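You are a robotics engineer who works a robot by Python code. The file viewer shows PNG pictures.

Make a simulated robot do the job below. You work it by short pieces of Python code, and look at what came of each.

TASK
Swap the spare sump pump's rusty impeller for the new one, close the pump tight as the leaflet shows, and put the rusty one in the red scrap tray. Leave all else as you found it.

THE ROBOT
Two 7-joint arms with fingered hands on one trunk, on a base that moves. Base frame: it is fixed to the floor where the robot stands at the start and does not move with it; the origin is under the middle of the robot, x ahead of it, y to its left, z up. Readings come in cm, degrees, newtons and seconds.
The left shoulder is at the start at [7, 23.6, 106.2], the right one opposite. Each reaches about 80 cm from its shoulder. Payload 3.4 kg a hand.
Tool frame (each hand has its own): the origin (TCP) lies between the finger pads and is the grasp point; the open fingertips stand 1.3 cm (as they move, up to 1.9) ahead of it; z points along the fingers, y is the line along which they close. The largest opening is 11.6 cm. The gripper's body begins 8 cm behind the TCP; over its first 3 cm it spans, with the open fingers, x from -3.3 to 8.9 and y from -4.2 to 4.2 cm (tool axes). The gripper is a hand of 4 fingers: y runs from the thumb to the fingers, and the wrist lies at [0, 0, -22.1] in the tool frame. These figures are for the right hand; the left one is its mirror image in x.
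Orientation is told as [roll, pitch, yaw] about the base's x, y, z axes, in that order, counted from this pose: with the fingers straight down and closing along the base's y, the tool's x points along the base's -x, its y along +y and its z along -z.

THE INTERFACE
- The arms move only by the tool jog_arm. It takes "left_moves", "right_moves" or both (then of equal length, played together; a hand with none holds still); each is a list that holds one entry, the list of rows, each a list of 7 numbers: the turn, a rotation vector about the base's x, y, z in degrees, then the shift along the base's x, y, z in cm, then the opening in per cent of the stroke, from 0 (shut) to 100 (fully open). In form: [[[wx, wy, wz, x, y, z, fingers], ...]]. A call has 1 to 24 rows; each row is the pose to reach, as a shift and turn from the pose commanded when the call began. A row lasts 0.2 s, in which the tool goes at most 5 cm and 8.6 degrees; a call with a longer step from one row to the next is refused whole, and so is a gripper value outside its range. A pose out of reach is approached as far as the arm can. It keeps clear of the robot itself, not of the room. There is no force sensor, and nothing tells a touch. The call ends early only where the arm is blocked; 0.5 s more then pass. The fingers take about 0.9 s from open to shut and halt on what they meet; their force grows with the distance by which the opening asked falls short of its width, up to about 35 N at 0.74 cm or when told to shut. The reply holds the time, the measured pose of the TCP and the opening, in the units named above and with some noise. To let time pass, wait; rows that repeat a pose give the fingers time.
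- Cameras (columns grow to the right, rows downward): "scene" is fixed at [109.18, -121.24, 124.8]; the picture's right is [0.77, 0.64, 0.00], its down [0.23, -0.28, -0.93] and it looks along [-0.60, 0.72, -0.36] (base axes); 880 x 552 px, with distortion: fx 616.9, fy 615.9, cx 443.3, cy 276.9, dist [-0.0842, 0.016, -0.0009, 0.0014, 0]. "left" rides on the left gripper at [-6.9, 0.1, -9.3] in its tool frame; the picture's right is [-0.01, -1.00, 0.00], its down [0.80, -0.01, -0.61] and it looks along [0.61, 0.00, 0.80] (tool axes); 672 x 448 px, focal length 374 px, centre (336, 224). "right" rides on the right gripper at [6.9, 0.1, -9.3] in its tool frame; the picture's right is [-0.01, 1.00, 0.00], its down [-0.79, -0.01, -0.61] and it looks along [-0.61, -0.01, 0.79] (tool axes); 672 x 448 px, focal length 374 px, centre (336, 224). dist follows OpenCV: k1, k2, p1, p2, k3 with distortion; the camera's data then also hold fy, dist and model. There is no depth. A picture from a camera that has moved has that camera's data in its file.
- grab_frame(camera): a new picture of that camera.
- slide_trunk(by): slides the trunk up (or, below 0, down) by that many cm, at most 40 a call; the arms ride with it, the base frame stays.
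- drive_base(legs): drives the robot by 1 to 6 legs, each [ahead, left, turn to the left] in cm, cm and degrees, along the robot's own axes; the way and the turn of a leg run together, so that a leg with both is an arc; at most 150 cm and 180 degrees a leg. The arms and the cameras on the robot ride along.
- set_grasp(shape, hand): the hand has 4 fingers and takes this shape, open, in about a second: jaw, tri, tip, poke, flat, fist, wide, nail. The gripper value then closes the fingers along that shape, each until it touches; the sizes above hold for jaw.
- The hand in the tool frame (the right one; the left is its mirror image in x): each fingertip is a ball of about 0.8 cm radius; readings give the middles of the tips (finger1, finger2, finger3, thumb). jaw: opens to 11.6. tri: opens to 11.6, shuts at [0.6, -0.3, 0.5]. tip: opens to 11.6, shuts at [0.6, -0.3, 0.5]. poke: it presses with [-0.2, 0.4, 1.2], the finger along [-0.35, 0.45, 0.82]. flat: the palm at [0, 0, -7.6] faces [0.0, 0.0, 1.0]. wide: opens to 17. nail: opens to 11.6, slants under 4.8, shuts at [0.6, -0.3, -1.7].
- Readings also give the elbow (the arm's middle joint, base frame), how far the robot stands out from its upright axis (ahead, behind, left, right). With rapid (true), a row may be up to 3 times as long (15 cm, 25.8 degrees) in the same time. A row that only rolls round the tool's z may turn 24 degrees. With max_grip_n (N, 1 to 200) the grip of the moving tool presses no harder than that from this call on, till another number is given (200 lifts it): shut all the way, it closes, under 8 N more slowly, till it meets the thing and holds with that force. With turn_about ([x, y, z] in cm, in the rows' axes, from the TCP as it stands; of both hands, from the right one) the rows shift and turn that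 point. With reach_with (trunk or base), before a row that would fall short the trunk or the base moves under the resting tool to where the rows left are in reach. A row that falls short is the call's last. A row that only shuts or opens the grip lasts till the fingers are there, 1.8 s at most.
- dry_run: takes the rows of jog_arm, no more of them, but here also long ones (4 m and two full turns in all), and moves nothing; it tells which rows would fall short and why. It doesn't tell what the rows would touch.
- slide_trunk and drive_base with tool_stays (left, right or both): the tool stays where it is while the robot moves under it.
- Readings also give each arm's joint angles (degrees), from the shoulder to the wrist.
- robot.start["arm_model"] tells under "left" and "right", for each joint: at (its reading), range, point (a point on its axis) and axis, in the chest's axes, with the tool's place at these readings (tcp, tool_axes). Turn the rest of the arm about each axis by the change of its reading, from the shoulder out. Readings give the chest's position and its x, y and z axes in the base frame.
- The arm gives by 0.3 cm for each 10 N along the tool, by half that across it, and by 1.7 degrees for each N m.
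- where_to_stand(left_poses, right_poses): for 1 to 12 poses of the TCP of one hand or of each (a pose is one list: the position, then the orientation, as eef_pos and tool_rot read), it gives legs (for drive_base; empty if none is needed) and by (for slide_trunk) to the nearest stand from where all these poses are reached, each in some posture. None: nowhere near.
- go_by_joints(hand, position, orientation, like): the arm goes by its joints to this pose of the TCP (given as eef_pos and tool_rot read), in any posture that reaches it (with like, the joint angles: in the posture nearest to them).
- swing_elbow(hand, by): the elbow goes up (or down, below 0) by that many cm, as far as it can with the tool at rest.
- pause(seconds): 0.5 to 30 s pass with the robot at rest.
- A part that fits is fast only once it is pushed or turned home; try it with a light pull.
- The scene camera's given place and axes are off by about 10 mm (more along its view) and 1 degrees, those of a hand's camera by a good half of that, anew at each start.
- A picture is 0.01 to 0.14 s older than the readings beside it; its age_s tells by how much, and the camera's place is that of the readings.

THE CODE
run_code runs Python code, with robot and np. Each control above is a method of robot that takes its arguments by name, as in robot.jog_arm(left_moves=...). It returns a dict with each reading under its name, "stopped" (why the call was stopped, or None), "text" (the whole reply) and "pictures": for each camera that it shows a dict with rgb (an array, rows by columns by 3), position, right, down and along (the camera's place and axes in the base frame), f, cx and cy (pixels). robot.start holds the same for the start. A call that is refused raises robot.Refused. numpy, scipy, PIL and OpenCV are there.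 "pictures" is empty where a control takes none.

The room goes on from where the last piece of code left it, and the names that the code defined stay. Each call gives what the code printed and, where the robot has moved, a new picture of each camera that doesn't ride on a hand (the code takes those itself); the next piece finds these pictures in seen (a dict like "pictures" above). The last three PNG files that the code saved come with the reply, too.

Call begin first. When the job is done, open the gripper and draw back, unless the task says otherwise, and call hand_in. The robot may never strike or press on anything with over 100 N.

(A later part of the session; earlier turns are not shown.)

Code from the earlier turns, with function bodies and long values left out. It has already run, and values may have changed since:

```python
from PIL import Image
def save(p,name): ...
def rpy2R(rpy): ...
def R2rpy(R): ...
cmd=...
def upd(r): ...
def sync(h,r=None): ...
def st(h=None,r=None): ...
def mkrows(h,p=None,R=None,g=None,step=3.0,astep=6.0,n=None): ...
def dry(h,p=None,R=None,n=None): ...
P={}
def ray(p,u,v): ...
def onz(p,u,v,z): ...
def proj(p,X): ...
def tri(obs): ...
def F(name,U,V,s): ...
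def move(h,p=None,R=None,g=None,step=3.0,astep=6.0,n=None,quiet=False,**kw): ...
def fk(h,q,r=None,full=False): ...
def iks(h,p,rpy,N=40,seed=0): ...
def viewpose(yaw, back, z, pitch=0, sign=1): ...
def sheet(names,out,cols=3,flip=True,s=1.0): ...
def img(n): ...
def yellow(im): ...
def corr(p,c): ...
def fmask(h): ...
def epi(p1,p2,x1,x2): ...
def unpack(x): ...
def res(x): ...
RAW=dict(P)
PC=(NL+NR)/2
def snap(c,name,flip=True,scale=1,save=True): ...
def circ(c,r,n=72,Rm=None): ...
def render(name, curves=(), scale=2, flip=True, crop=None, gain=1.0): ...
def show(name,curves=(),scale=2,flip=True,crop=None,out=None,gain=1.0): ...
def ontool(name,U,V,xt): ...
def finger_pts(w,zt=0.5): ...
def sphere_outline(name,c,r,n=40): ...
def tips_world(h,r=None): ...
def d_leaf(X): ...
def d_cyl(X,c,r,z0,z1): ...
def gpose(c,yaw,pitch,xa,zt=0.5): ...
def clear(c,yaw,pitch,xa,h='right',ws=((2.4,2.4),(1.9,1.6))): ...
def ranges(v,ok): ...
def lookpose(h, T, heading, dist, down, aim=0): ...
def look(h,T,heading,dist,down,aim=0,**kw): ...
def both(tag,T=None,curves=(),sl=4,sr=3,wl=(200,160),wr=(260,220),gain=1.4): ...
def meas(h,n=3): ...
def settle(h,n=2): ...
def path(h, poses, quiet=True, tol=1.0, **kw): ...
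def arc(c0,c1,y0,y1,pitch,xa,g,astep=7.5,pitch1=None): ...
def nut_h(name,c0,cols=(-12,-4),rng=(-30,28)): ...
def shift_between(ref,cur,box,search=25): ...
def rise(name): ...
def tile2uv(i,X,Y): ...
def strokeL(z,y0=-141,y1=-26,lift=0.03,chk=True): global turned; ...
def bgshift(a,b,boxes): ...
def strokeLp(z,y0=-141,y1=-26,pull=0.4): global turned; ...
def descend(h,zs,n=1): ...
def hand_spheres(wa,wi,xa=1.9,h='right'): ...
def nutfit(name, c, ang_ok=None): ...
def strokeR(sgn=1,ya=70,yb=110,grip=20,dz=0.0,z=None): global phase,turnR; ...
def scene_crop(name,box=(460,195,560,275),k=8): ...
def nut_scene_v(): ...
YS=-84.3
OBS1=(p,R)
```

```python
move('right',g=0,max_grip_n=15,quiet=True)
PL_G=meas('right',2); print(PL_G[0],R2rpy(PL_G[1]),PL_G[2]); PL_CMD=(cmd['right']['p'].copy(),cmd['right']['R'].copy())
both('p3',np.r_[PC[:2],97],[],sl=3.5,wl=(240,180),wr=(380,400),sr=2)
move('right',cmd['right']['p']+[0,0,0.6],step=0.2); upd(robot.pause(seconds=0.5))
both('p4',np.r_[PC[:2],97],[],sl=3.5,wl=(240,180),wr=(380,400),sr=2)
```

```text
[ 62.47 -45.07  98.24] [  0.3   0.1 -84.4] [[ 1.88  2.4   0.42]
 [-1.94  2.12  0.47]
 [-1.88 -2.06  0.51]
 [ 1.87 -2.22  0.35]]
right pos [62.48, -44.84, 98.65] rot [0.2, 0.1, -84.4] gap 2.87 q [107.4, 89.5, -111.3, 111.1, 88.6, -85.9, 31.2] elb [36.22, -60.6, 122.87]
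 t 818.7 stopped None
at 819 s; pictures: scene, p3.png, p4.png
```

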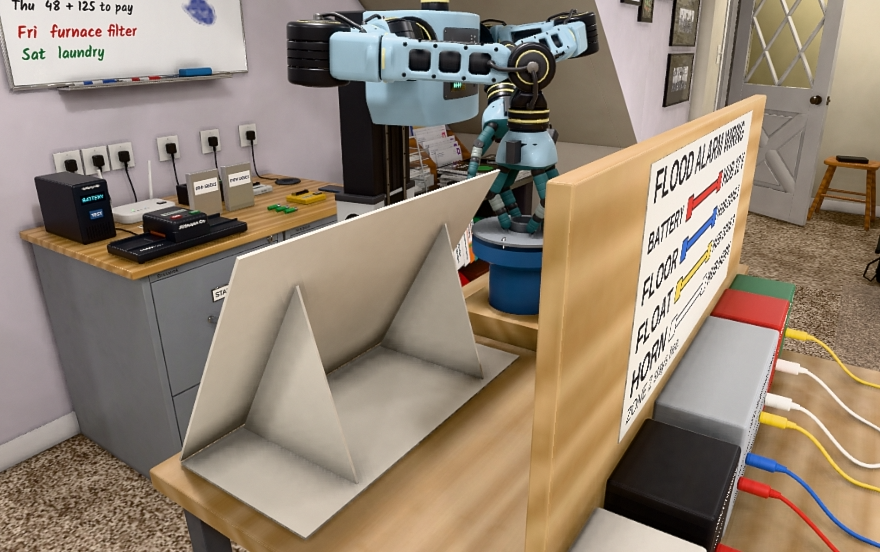

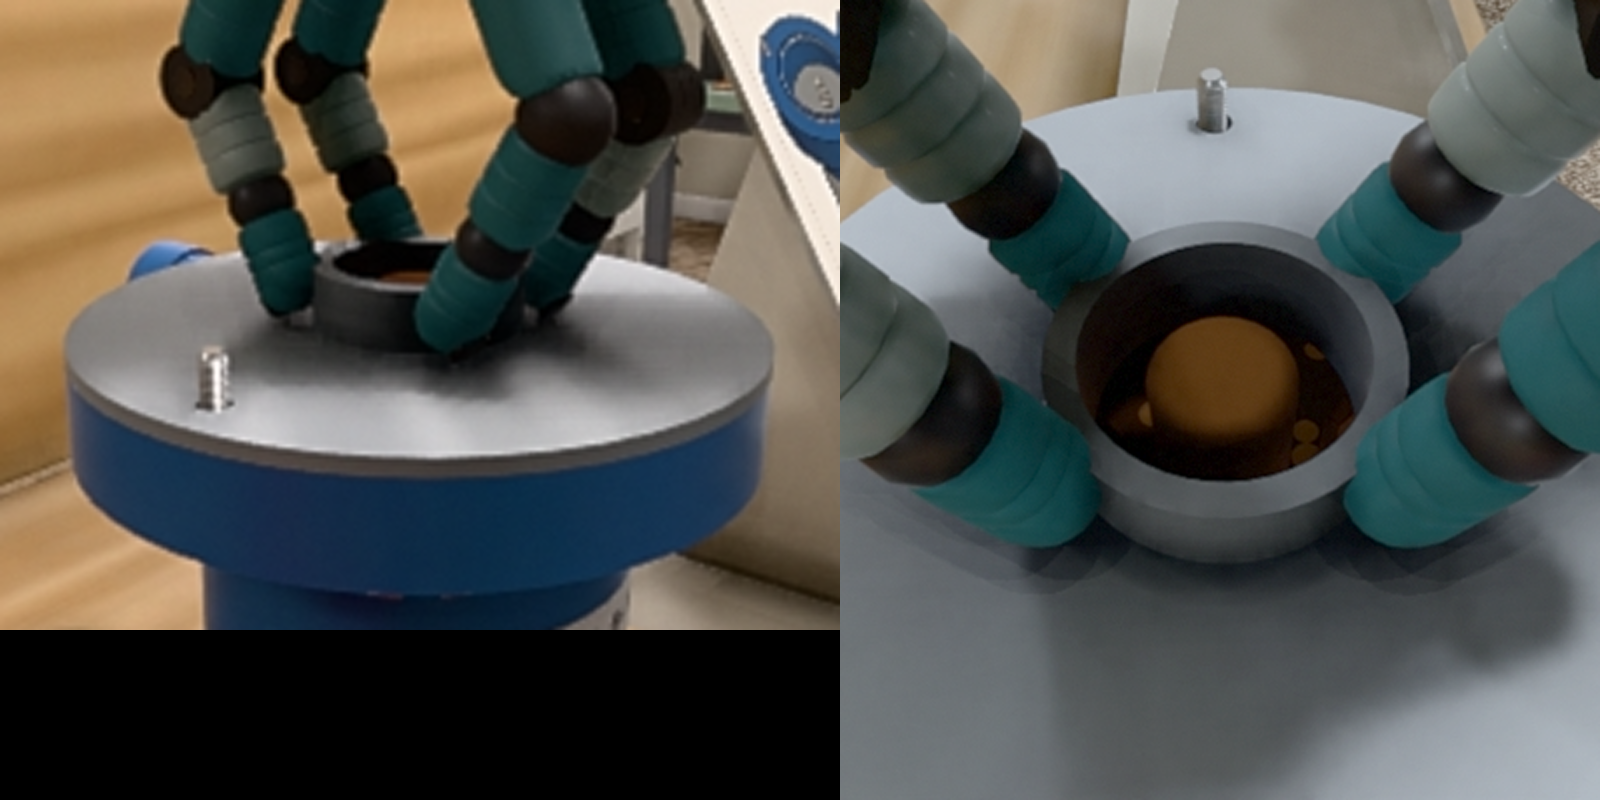

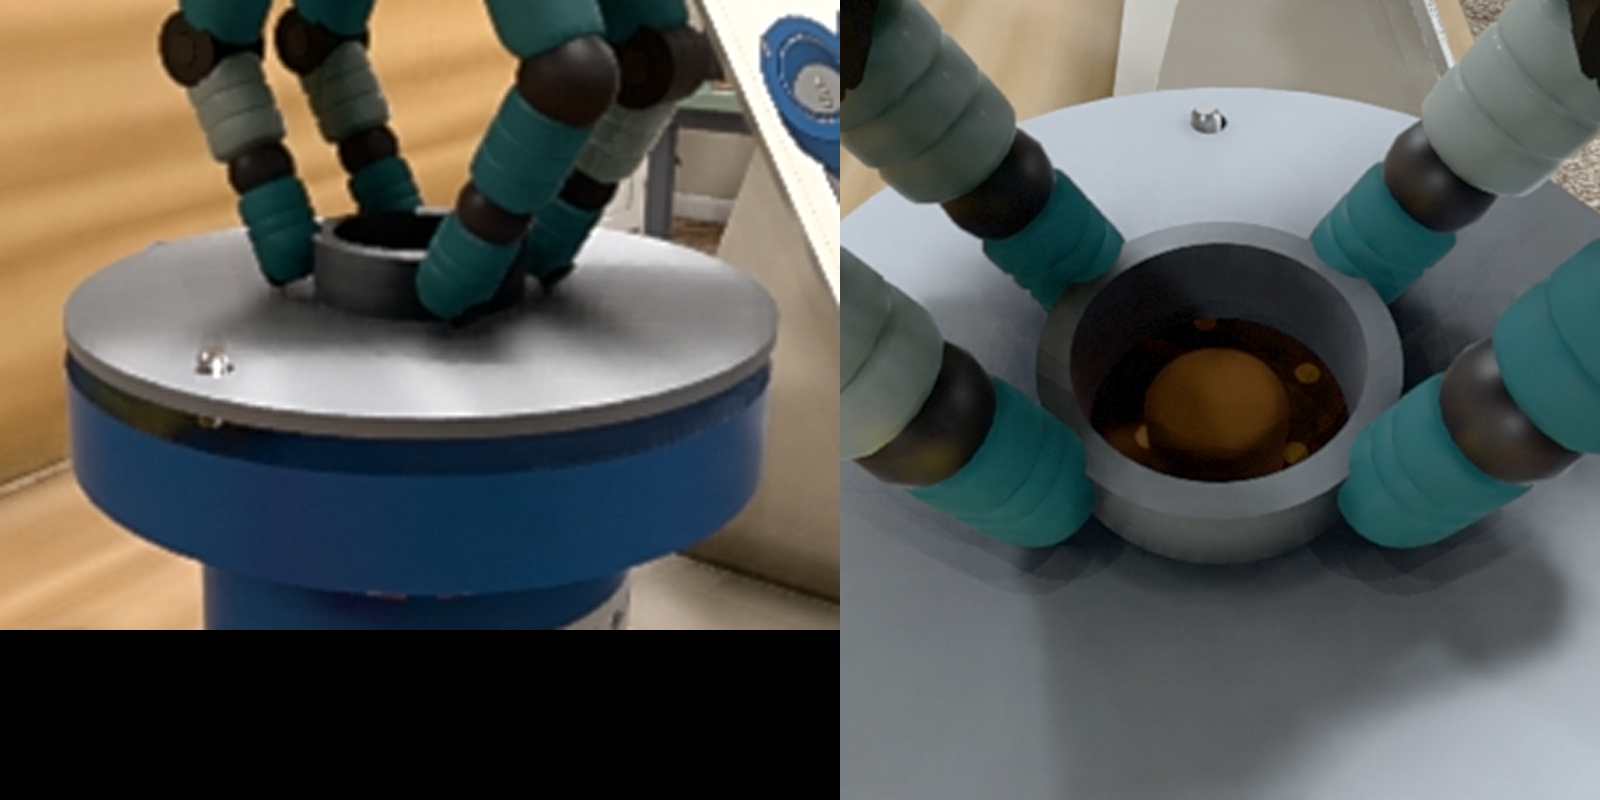

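```python
move('right',cmd['right']['p']+[0,0,0.9],step=0.3); upd(robot.pause(seconds=0.5))
both('p5',np.r_[PC[:2],97],[],sl=3.5,wl=(240,180),wr=(380,400),sr=2)
move('right',cmd['right']['p']+[0,0.5,4],step=0.8,quiet=True)
move('left',[46,-8,108],[0,30,120],quiet=True)
PT=np.array([73.5,-26.5])
_=dry('right',[PT[0],PT[1],83.8])
move('right',[PT[0],PT[1],103],step=1.5)
move('right',[PT[0],PT[1],86],step=1.5); settle('right')
snap('right','p6R',save=False); snap('left','p6L',save=False)
Image.fromarray(np.hstack([render('p6L',[],1.3),render('p6R',[],1.3,gain=1.2)])).save('o1.png')
```

```text
right pos [62.45, -44.87, 99.83] rot [0.3, 0.1, -84.4] gap 2.87 q [108.1, 89.7, -110.0, 111.3, 89.2, -87.8, 31.1] elb [36.03, -60.64, 123.39]
 t 820.3 stopped None
every row is in reach
right fingertips at the last pose, as now bent (base frame): [[75.5, -24.5, 83.4], [75.7, -28.3, 83.3], [71.5, -28.7, 83.4], [71.1, -24.9, 83.4]]
right pos [73.43, -26.56, 102.91] rot [0.2, 0.0, -84.4] gap 2.89 q [103.0, 46.5, -105.4, 80.3, 99.6, -85.4, 41.8] elb [50.36, -46.7, 127.23]
 t 829.2 stopped None
right pos [73.55, -26.62, 85.97] rot [0.2, 0.0, -84.4] gap 2.89 q [85.7, 41.0, -110.9, 72.0, 94.2, -66.0, 40.2] elb [51.49, -44.57, 120.21]
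 t 832.2 stopped None
settle err [ 0.   -0.09 -0.03] [ 0.02 -0.2  -0.1 ]
at 834 s; pictures: scene, p5.png, o1.png
```

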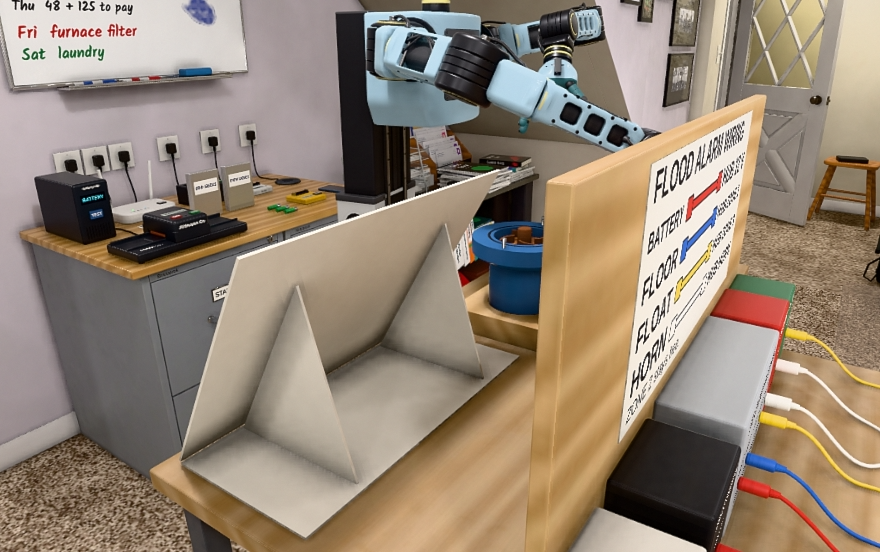

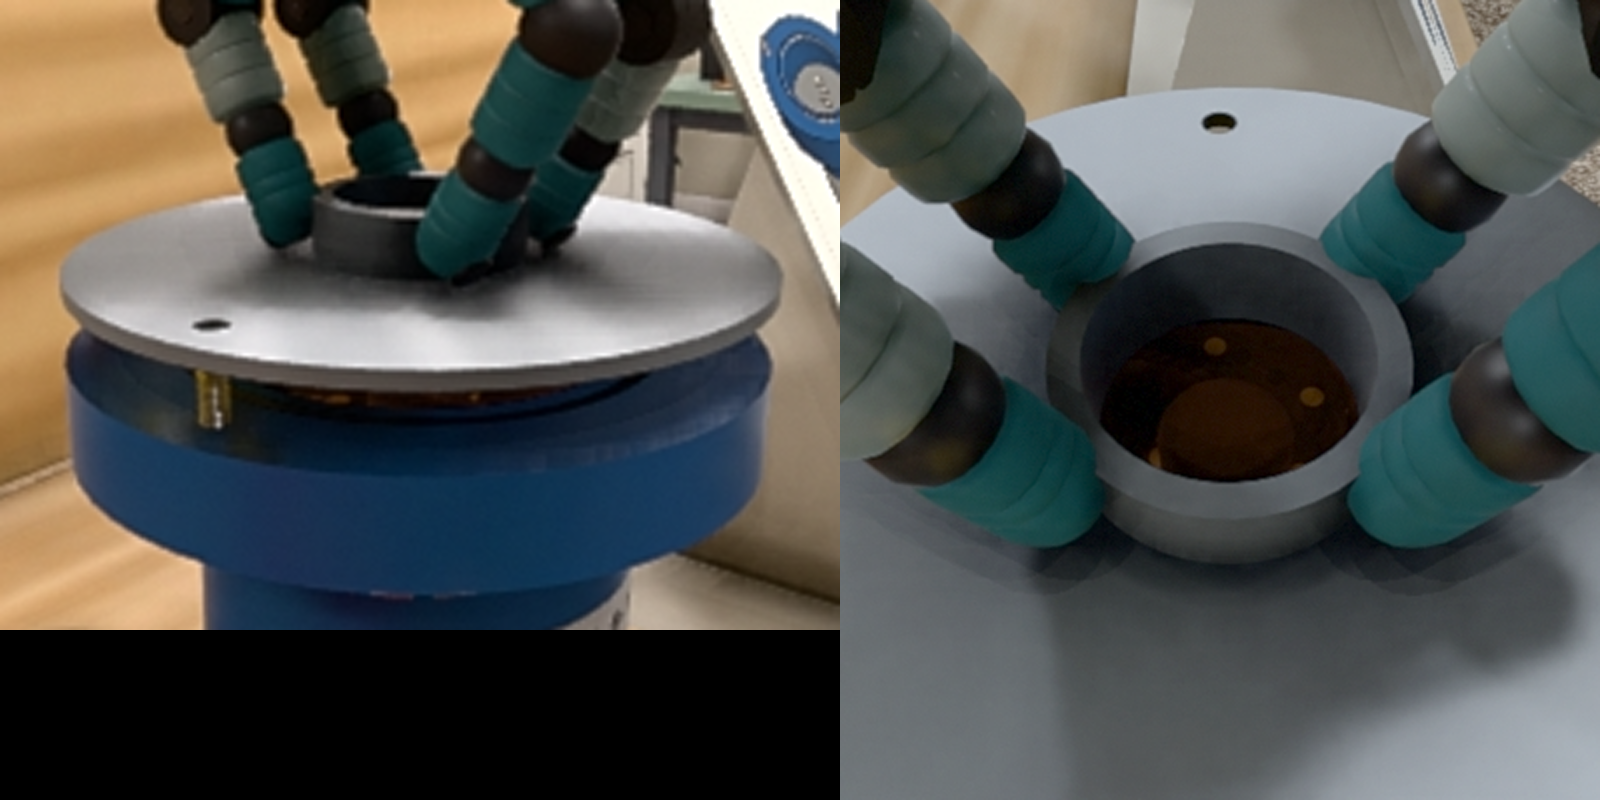

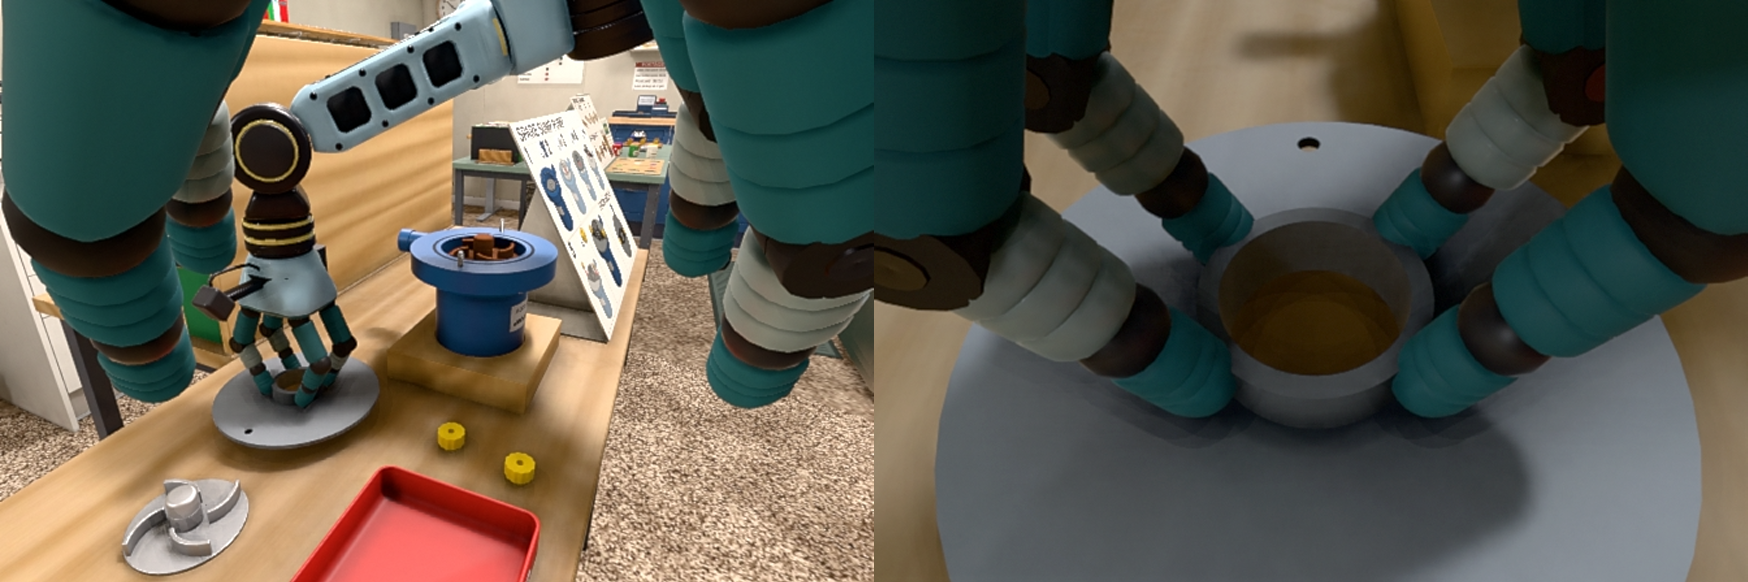

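```python
descend('right',[84.4,84.0,83.8,83.65],1)
snap('right','p7R',save=False)
move('right',g=45,quiet=True)
PL_T=(cmd['right']['p'].copy(),cmd['right']['R'].copy()); snap('right','p8R',save=False)
move('right',[PT[0],PT[1],90],step=1.5,quiet=True)
move('right',[PT[0]-2,PT[1],106],quiet=True)
move('right',[PC[0],PC[1]+2,106],g=70,quiet=True)
p,R=lookpose('right',np.r_[PC[:2],96],YS,15,85); print(p,R2rpy(R))
move('right',[PC[0],PC[1]+1.5,104],[0,22,YS]); 
move('left',*OBS1,quiet=True)
upd(robot.pause(seconds=0.5))
both('i1',np.r_[PC[:2],96],[circ(np.r_[PC[:2],97.6],1.0,30),circ(np.r_[PC[:2],94.8],4.2,80)],sl=3.5,wl=(240,180),wr=(300,300),sr=3)
```

```text
cmd z 84.40 err [-0.12  0.03  0.05] rot [ 0.02 -0.2  -0.1 ]
cmd z 84.00 err [-0.17  0.06  0.01] rot [ 0.02 -0.2  -0.1 ]
cmd z 83.80 err [-0.07 -0.13 -0.04] rot [ 0.02 -0.2  -0.1 ]
cmd z 83.65 err [-0.1   0.01  0.28] rot [ 0.03 -0.3  -0.1 ]
[ 62.27 -44.45  99.39] [  0.   32.4 -84.3]
right pos [62.55, -43.42, 103.98] rot [0.3, 22.1, -84.0] gap 8.13 q [104.1, 94.0, -102.1, 102.7, 110.3, -85.0, 17.3] elb [34.09, -61.12, 123.49]
 t 848.9 stopped None
at 853 s; pictures: scene, i1.png
```

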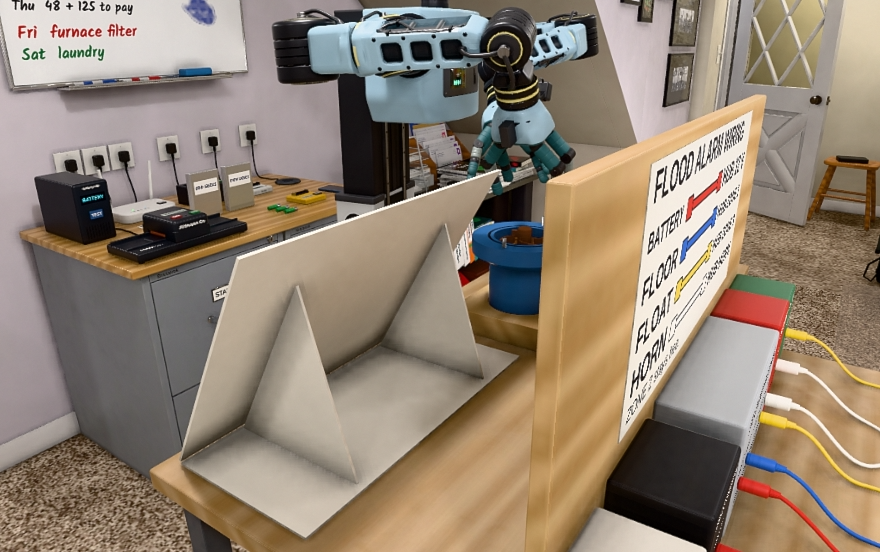

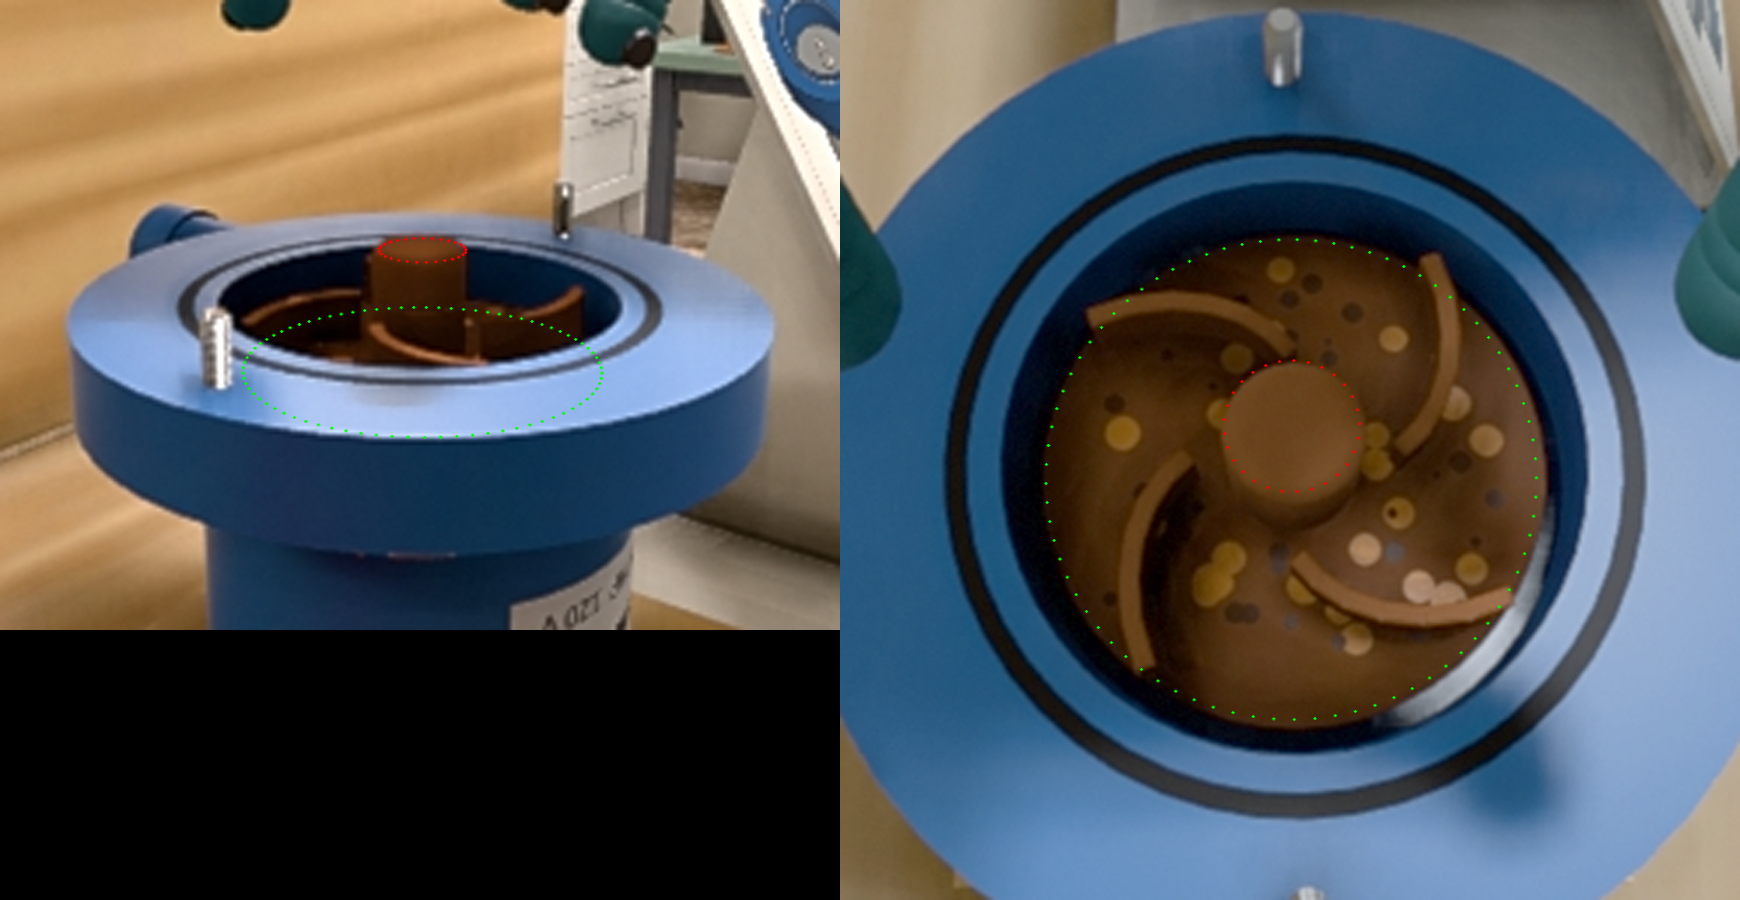

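```python
def bpix(tag,side,U,V,T,sl,sr,wl,wr):
    n=tag+side; w,s_=(wl,sl) if side=='L' else (wr,sr)
    uv=np.array([672,448])-proj(P[n],T)
    x0=int(np.clip(uv[0]-w[0]/2,0,672-w[0]));y0=int(np.clip(uv[1]-w[1]/2,0,448-w[1]))
    if side=='R': U-=wl[0]*sl
    return F(n,x0+(U+0.5)/s_,y0+(V+0.5)/s_,1)
A=(np.r_[PC[:2],96],3.5,3,(240,180),(300,300))
print('vane tip',tri([bpix('i1','L',578,289,*A),bpix('i1','R',1432,258,*A)]))
print('hub',tri([bpix('i1','L',420,249,*A),bpix('i1','R',1293,427,*A)]))
print('studR',tri([bpix('i1','L',564,186,*A),bpix('i1','R',1282,18,*A)]), tri([bpix('i1','L',564,237,*A),bpix('i1','R',1285,75,*A)]))
zv=96.3
O=np.array([onz(*bpix('i1','R',U,V,*A),zv) for U,V in [(1093,318),(1432,258),(1508,598),(1147,668)]])
I=np.array([onz(*bpix('i1','R',U,V,*A),zv) for U,V in [(1288,347),(1402,448),(1297,560),(1188,458)]])
cO=O.mean(0);print(cO,I.mean(0))
def pol(X,c): d=X[:,:2]-c[:2]; return np.linalg.norm(d,axis=1),np.degrees(np.arctan2(d[:,1],d[:,0]))
print(pol(O,cO),pol(I,cO))
On=np.array([onz(*F('v1',U,V,2),83.7) for U,V in [(723,288),(786,370),(692,426),(630,342)]]); print(On.mean(0),pol(On,On.mean(0)))
```

```text
vane tip (array([ 60.37, -48.29,  96.28]), [[-0.1, 0.0], [0.2, -0.1]])
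hub (array([ 62.41, -44.85,  97.63]), [[-0.2, 0.0], [0.3, -0.3]])
studR (array([ 63.16, -51.54,  97.83]), [[-0.2, 0.1], [0.3, -0.3]]) (array([ 63.07, -51.42,  96.43]), [[0.3, -0.1], [-0.4, 0.3]])
[ 62.35 -44.78  96.3 ] [ 62.37 -44.8   96.3 ]
(array([4.  , 4.03, 3.97, 4.01]), array([ -29.55, -119.42,  150.12,   61.06])) (array([1.78, 1.7 , 1.69, 1.69]), array([ -81.49, -172.03,   96.  ,    7.57]))
[ 70.33 -11.98  83.7 ] (array([4.08, 3.99, 3.99, 4.01]), array([ -13.38, -103.18,  166.85,   78.18]))
at 853 s; pictures: none, as the robot has not moved
```

```python
HC=np.array([62.38,-44.82,97.63])
cH=np.r_[HC[:2],97.0]
move('right',[PC[0],PC[1]+1.5,108],[0,0,-30],g=27,quiet=True)
p,R=gpose(cH+[0,0,9],65,35,-1.9); move('right',p,R)
p,R=gpose(cH+[0,0,2.5],65,35,-1.9); move('right',p,R,step=1.5); settle('right')
both('i2',np.r_[PC[:2],97],[circ(HC,1.03,30)],sl=3.5,wl=(240,180),wr=(380,400),sr=2)
print([np.round(d_leaf(p+hand_spheres(2.4,2.4,-1.9)[:,:3]@R.T).min(),1)])
```

```text
right pos [61.82, -46.01, 107.62] rot [0.5, 34.9, 65.2] gap 3.19 q [121.2, 64.6, -124.1, 101.4, 90.6, -115.5, -109.6] elb [44.18, -54.56, 129.9]
 t 859.1 stopped None
right pos [61.73, -46.03, 101.17] rot [0.5, 35.0, 65.2] gap 3.19 q [113.4, 63.5, -126.7, 100.7, 87.6, -106.6, -107.1] elb [45.46, -53.89, 127.92]
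 t 860.6 stopped None
settle err [-0.1  -0.07  0.17] [ 0.23  0.26 -0.03]
[np.float64(7.5)]
at 862 s; pictures: scene, i2.png
```

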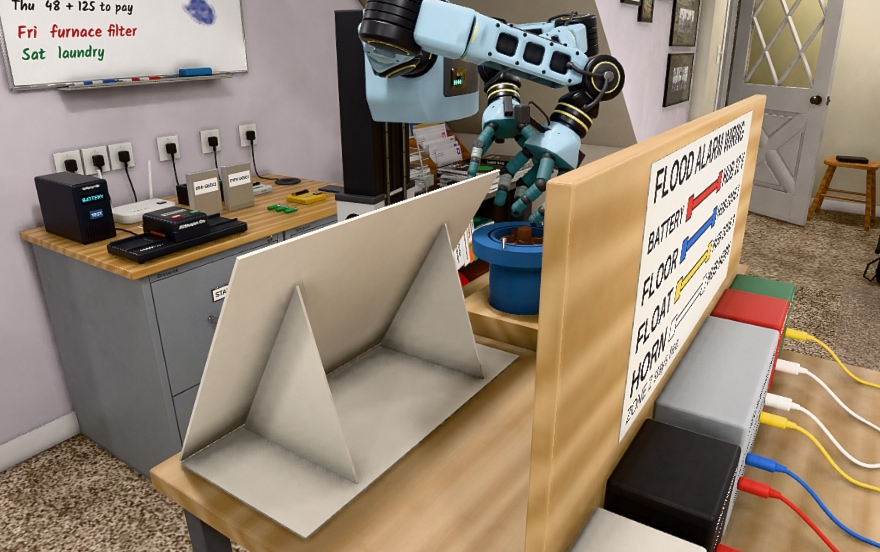

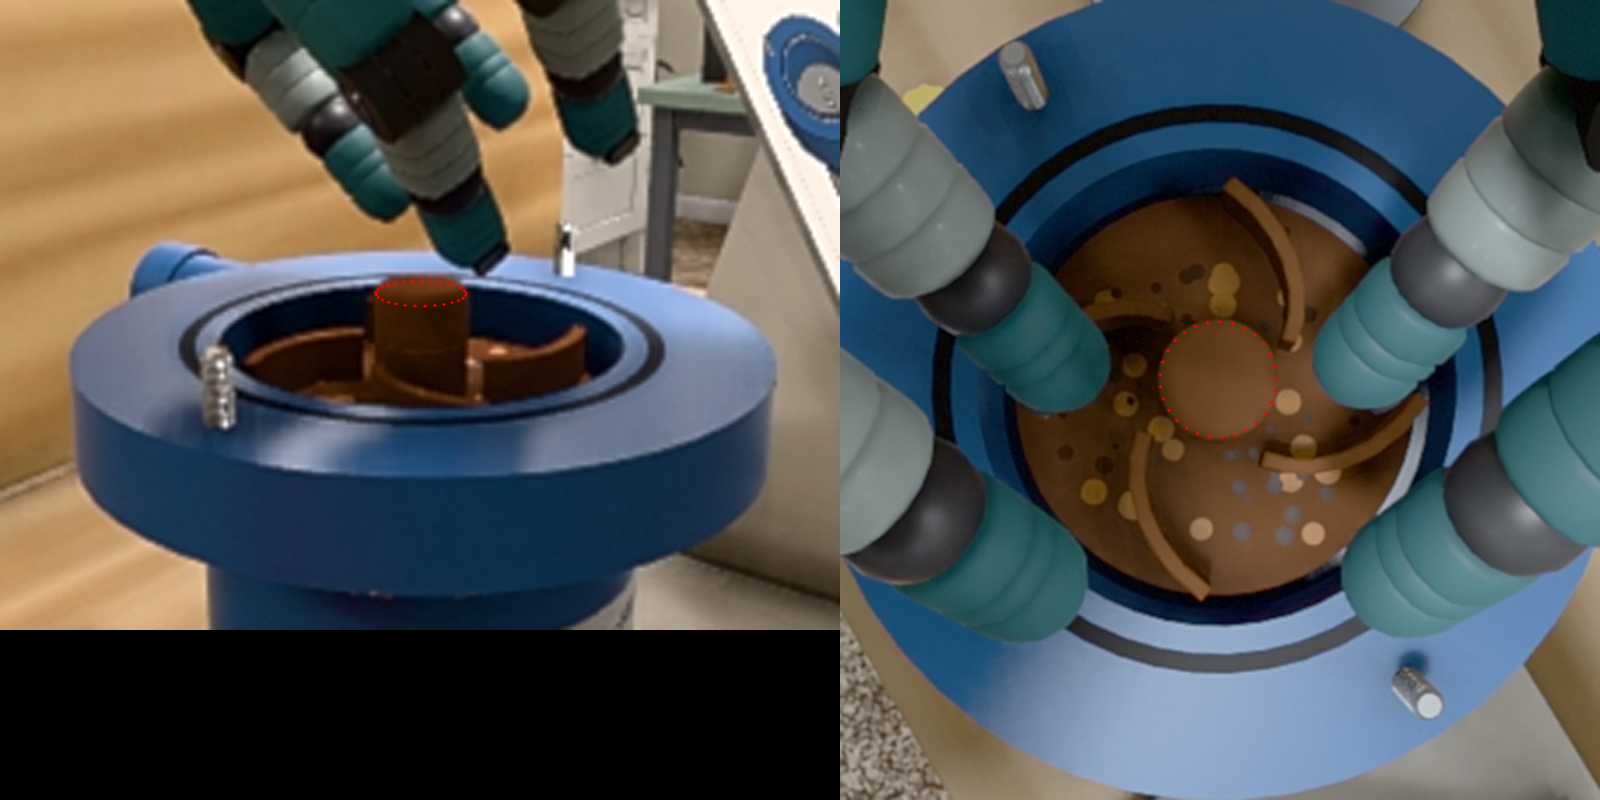

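```python
p,R=gpose(cH,65,35,-1.9); move('right',p,R,step=0.6); upd(robot.pause(seconds=0.5))
def pinchline(name,h='right',xa=-1.9,up=0.0):
    # pinch line from the picture's own pose
    p=RAW[name]; M=np.stack([p['right'],p['down'],p['along']],1); Rt_=M@MT[h].T; pt_=np.array(p['position'])-Rt_@CT[h]
    return np.array([pt_+Rt_@[xa,y-0.06,0.45] for y in np.linspace(-2.4,2.4,25)])+[0,0,up]
# nominal camera mount from the very first picture
MT={};CT={}
r0=robot.start; Rr=rpy2R(r0['right_tool_rot']); p0=RAW['a0']
MT['right']=Rr.T@np.stack([p0['right'],p0['down'],p0['along']],1); CT['right']=Rr.T@(np.array(p0['position'])-r0['right_eef_pos']); print(MT,CT)
snap('right','i3R',save=False)
show('i3R',[pinchline('i3R',up=0.63),pinchline('i3R',up=0.63)[12],circ(HC,1.03,30)],4,crop=(220,70,460,290),out='o1',gain=1.4)
```

```text
right pos [61.91, -45.9, 98.5] rot [0.0, 35.1, 64.9] gap 3.19 q [109.7, 62.4, -127.2, 99.6, 86.2, -103.1, -105.9] elb [45.92, -53.53, 127.07]
 t 863.4 stopped None
{'right': array([[-0.01, -0.79, -0.61],
       [ 1.  , -0.01, -0.01],
       [ 0.  , -0.61,  0.8 ]])} {'right': array([ 6.88,  0.14, -9.41])}
at 864 s; pictures: scene, o1.png
```

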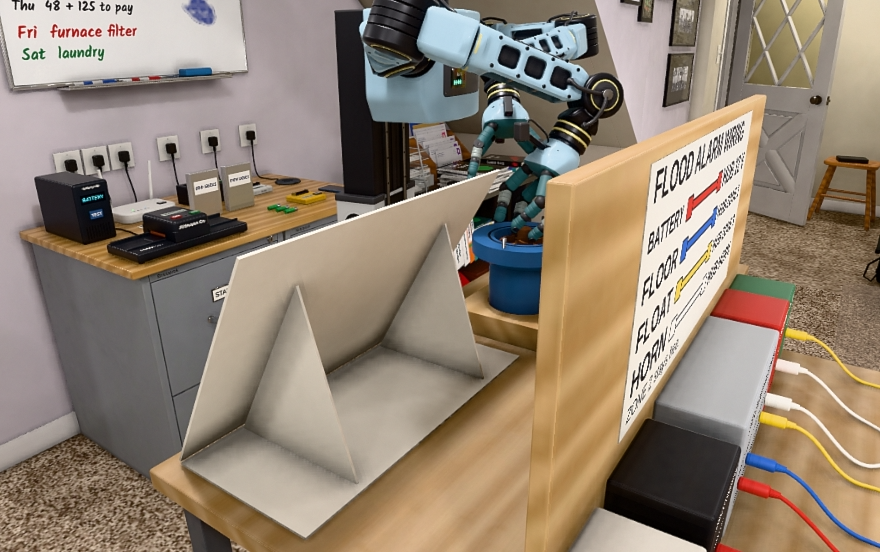

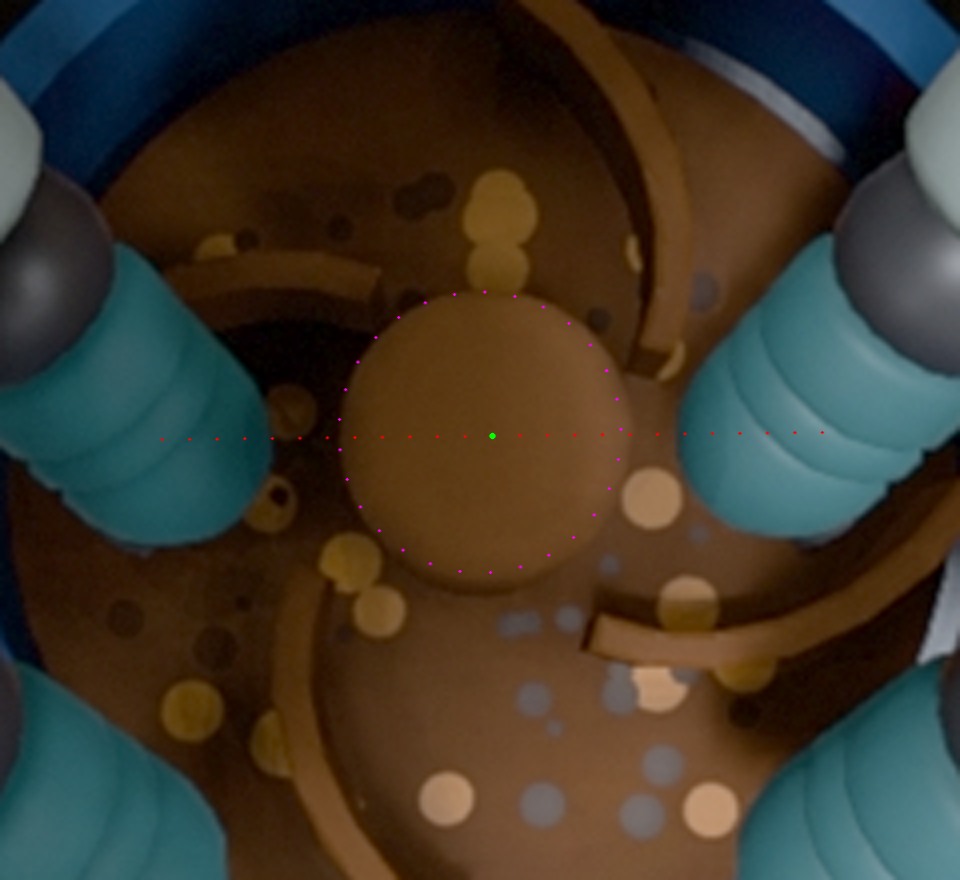

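```python
move('right',g=0,max_grip_n=18,quiet=True)
IM_G=meas('right',2); print(IM_G[0],R2rpy(IM_G[1]),IM_G[2]); IM_CMD=(cmd['right']['p'].copy(),cmd['right']['R'].copy())
both('i4',np.r_[PC[:2],97],[],sl=3.5,wl=(240,180),wr=(380,400),sr=2)
descend('right',cmd['right']['p'][2]+np.array([0.2,0.4,0.6]))
both('i5',np.r_[PC[:2],97],[],sl=3.5,wl=(240,180),wr=(380,400),sr=2)
```

```text
[ 61.88 -45.91  98.47] [ 0.  35.1 64.9] [[ 1.88  0.62  0.45]
 [-1.89  1.53  0.36]
 [-1.91 -1.76  0.38]
 [ 1.81 -0.41  0.49]]
cmd z 98.70 err [ 0.04  0.05 -0.17] rot [-0.09  0.04 -0.1 ]
cmd z 98.90 err [ 0.04 -0.06 -0.03] rot [-0.09  0.04 -0.1 ]
cmd z 99.10 err [ 0.13  0.1  -0.24] rot [-0.09  0.04 -0.1 ]
at 870 s; pictures: scene, i4.png, i5.png
```

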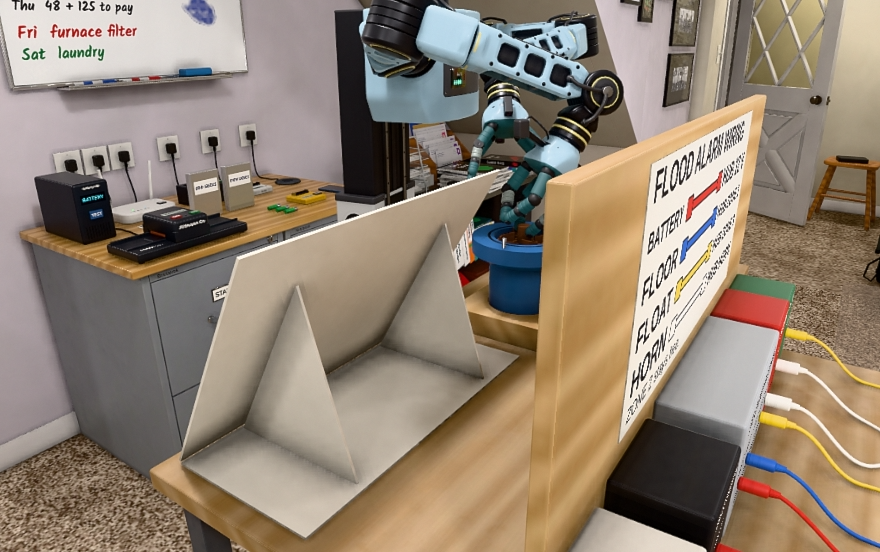

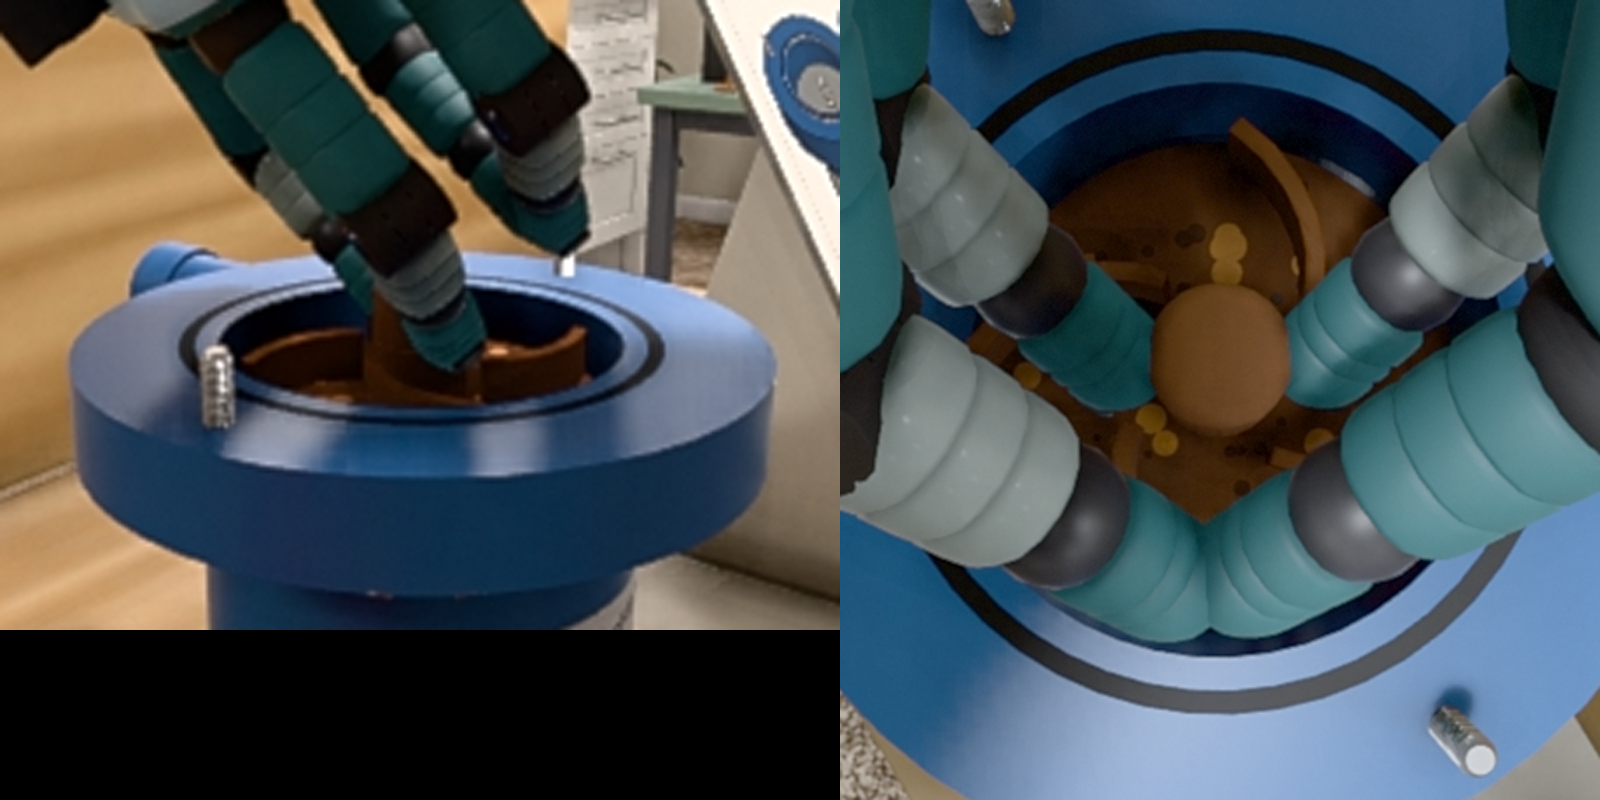

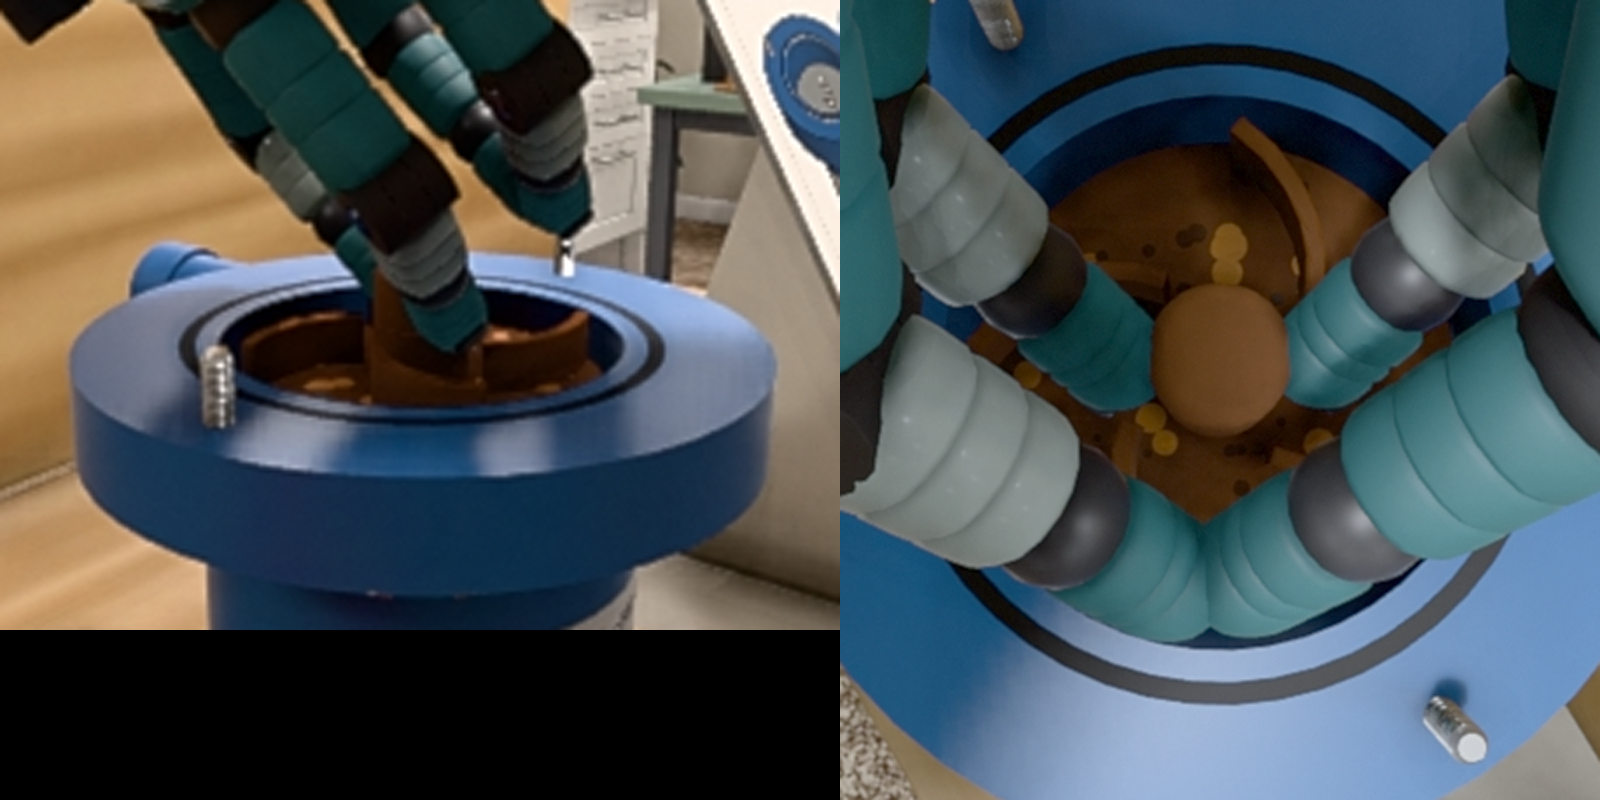

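```python
move('right',cmd['right']['p']+[0,0,1.2],step=0.3,quiet=True); upd(robot.pause(seconds=0.5))
both('i6',np.r_[PC[:2],97],[],sl=3.5,wl=(240,180),wr=(380,400),sr=2)
move('right',cmd['right']['p']+[0,0,5],step=0.8); upd(robot.pause(seconds=0.5))
both('i7',np.r_[PC[:2],98],[],sl=3.5,wl=(240,220),wr=(380,400),sr=2)
```

```text
right pos [61.9, -45.95, 105.19] rot [0.0, 35.1, 64.9] gap 0.29 q [117.4, 64.4, -124.4, 101.6, 88.9, -112.2, -108.1] elb [44.86, -54.38, 128.99]
 t 874.1 stopped None
at 875 s; pictures: scene, i6.png, i7.png
```

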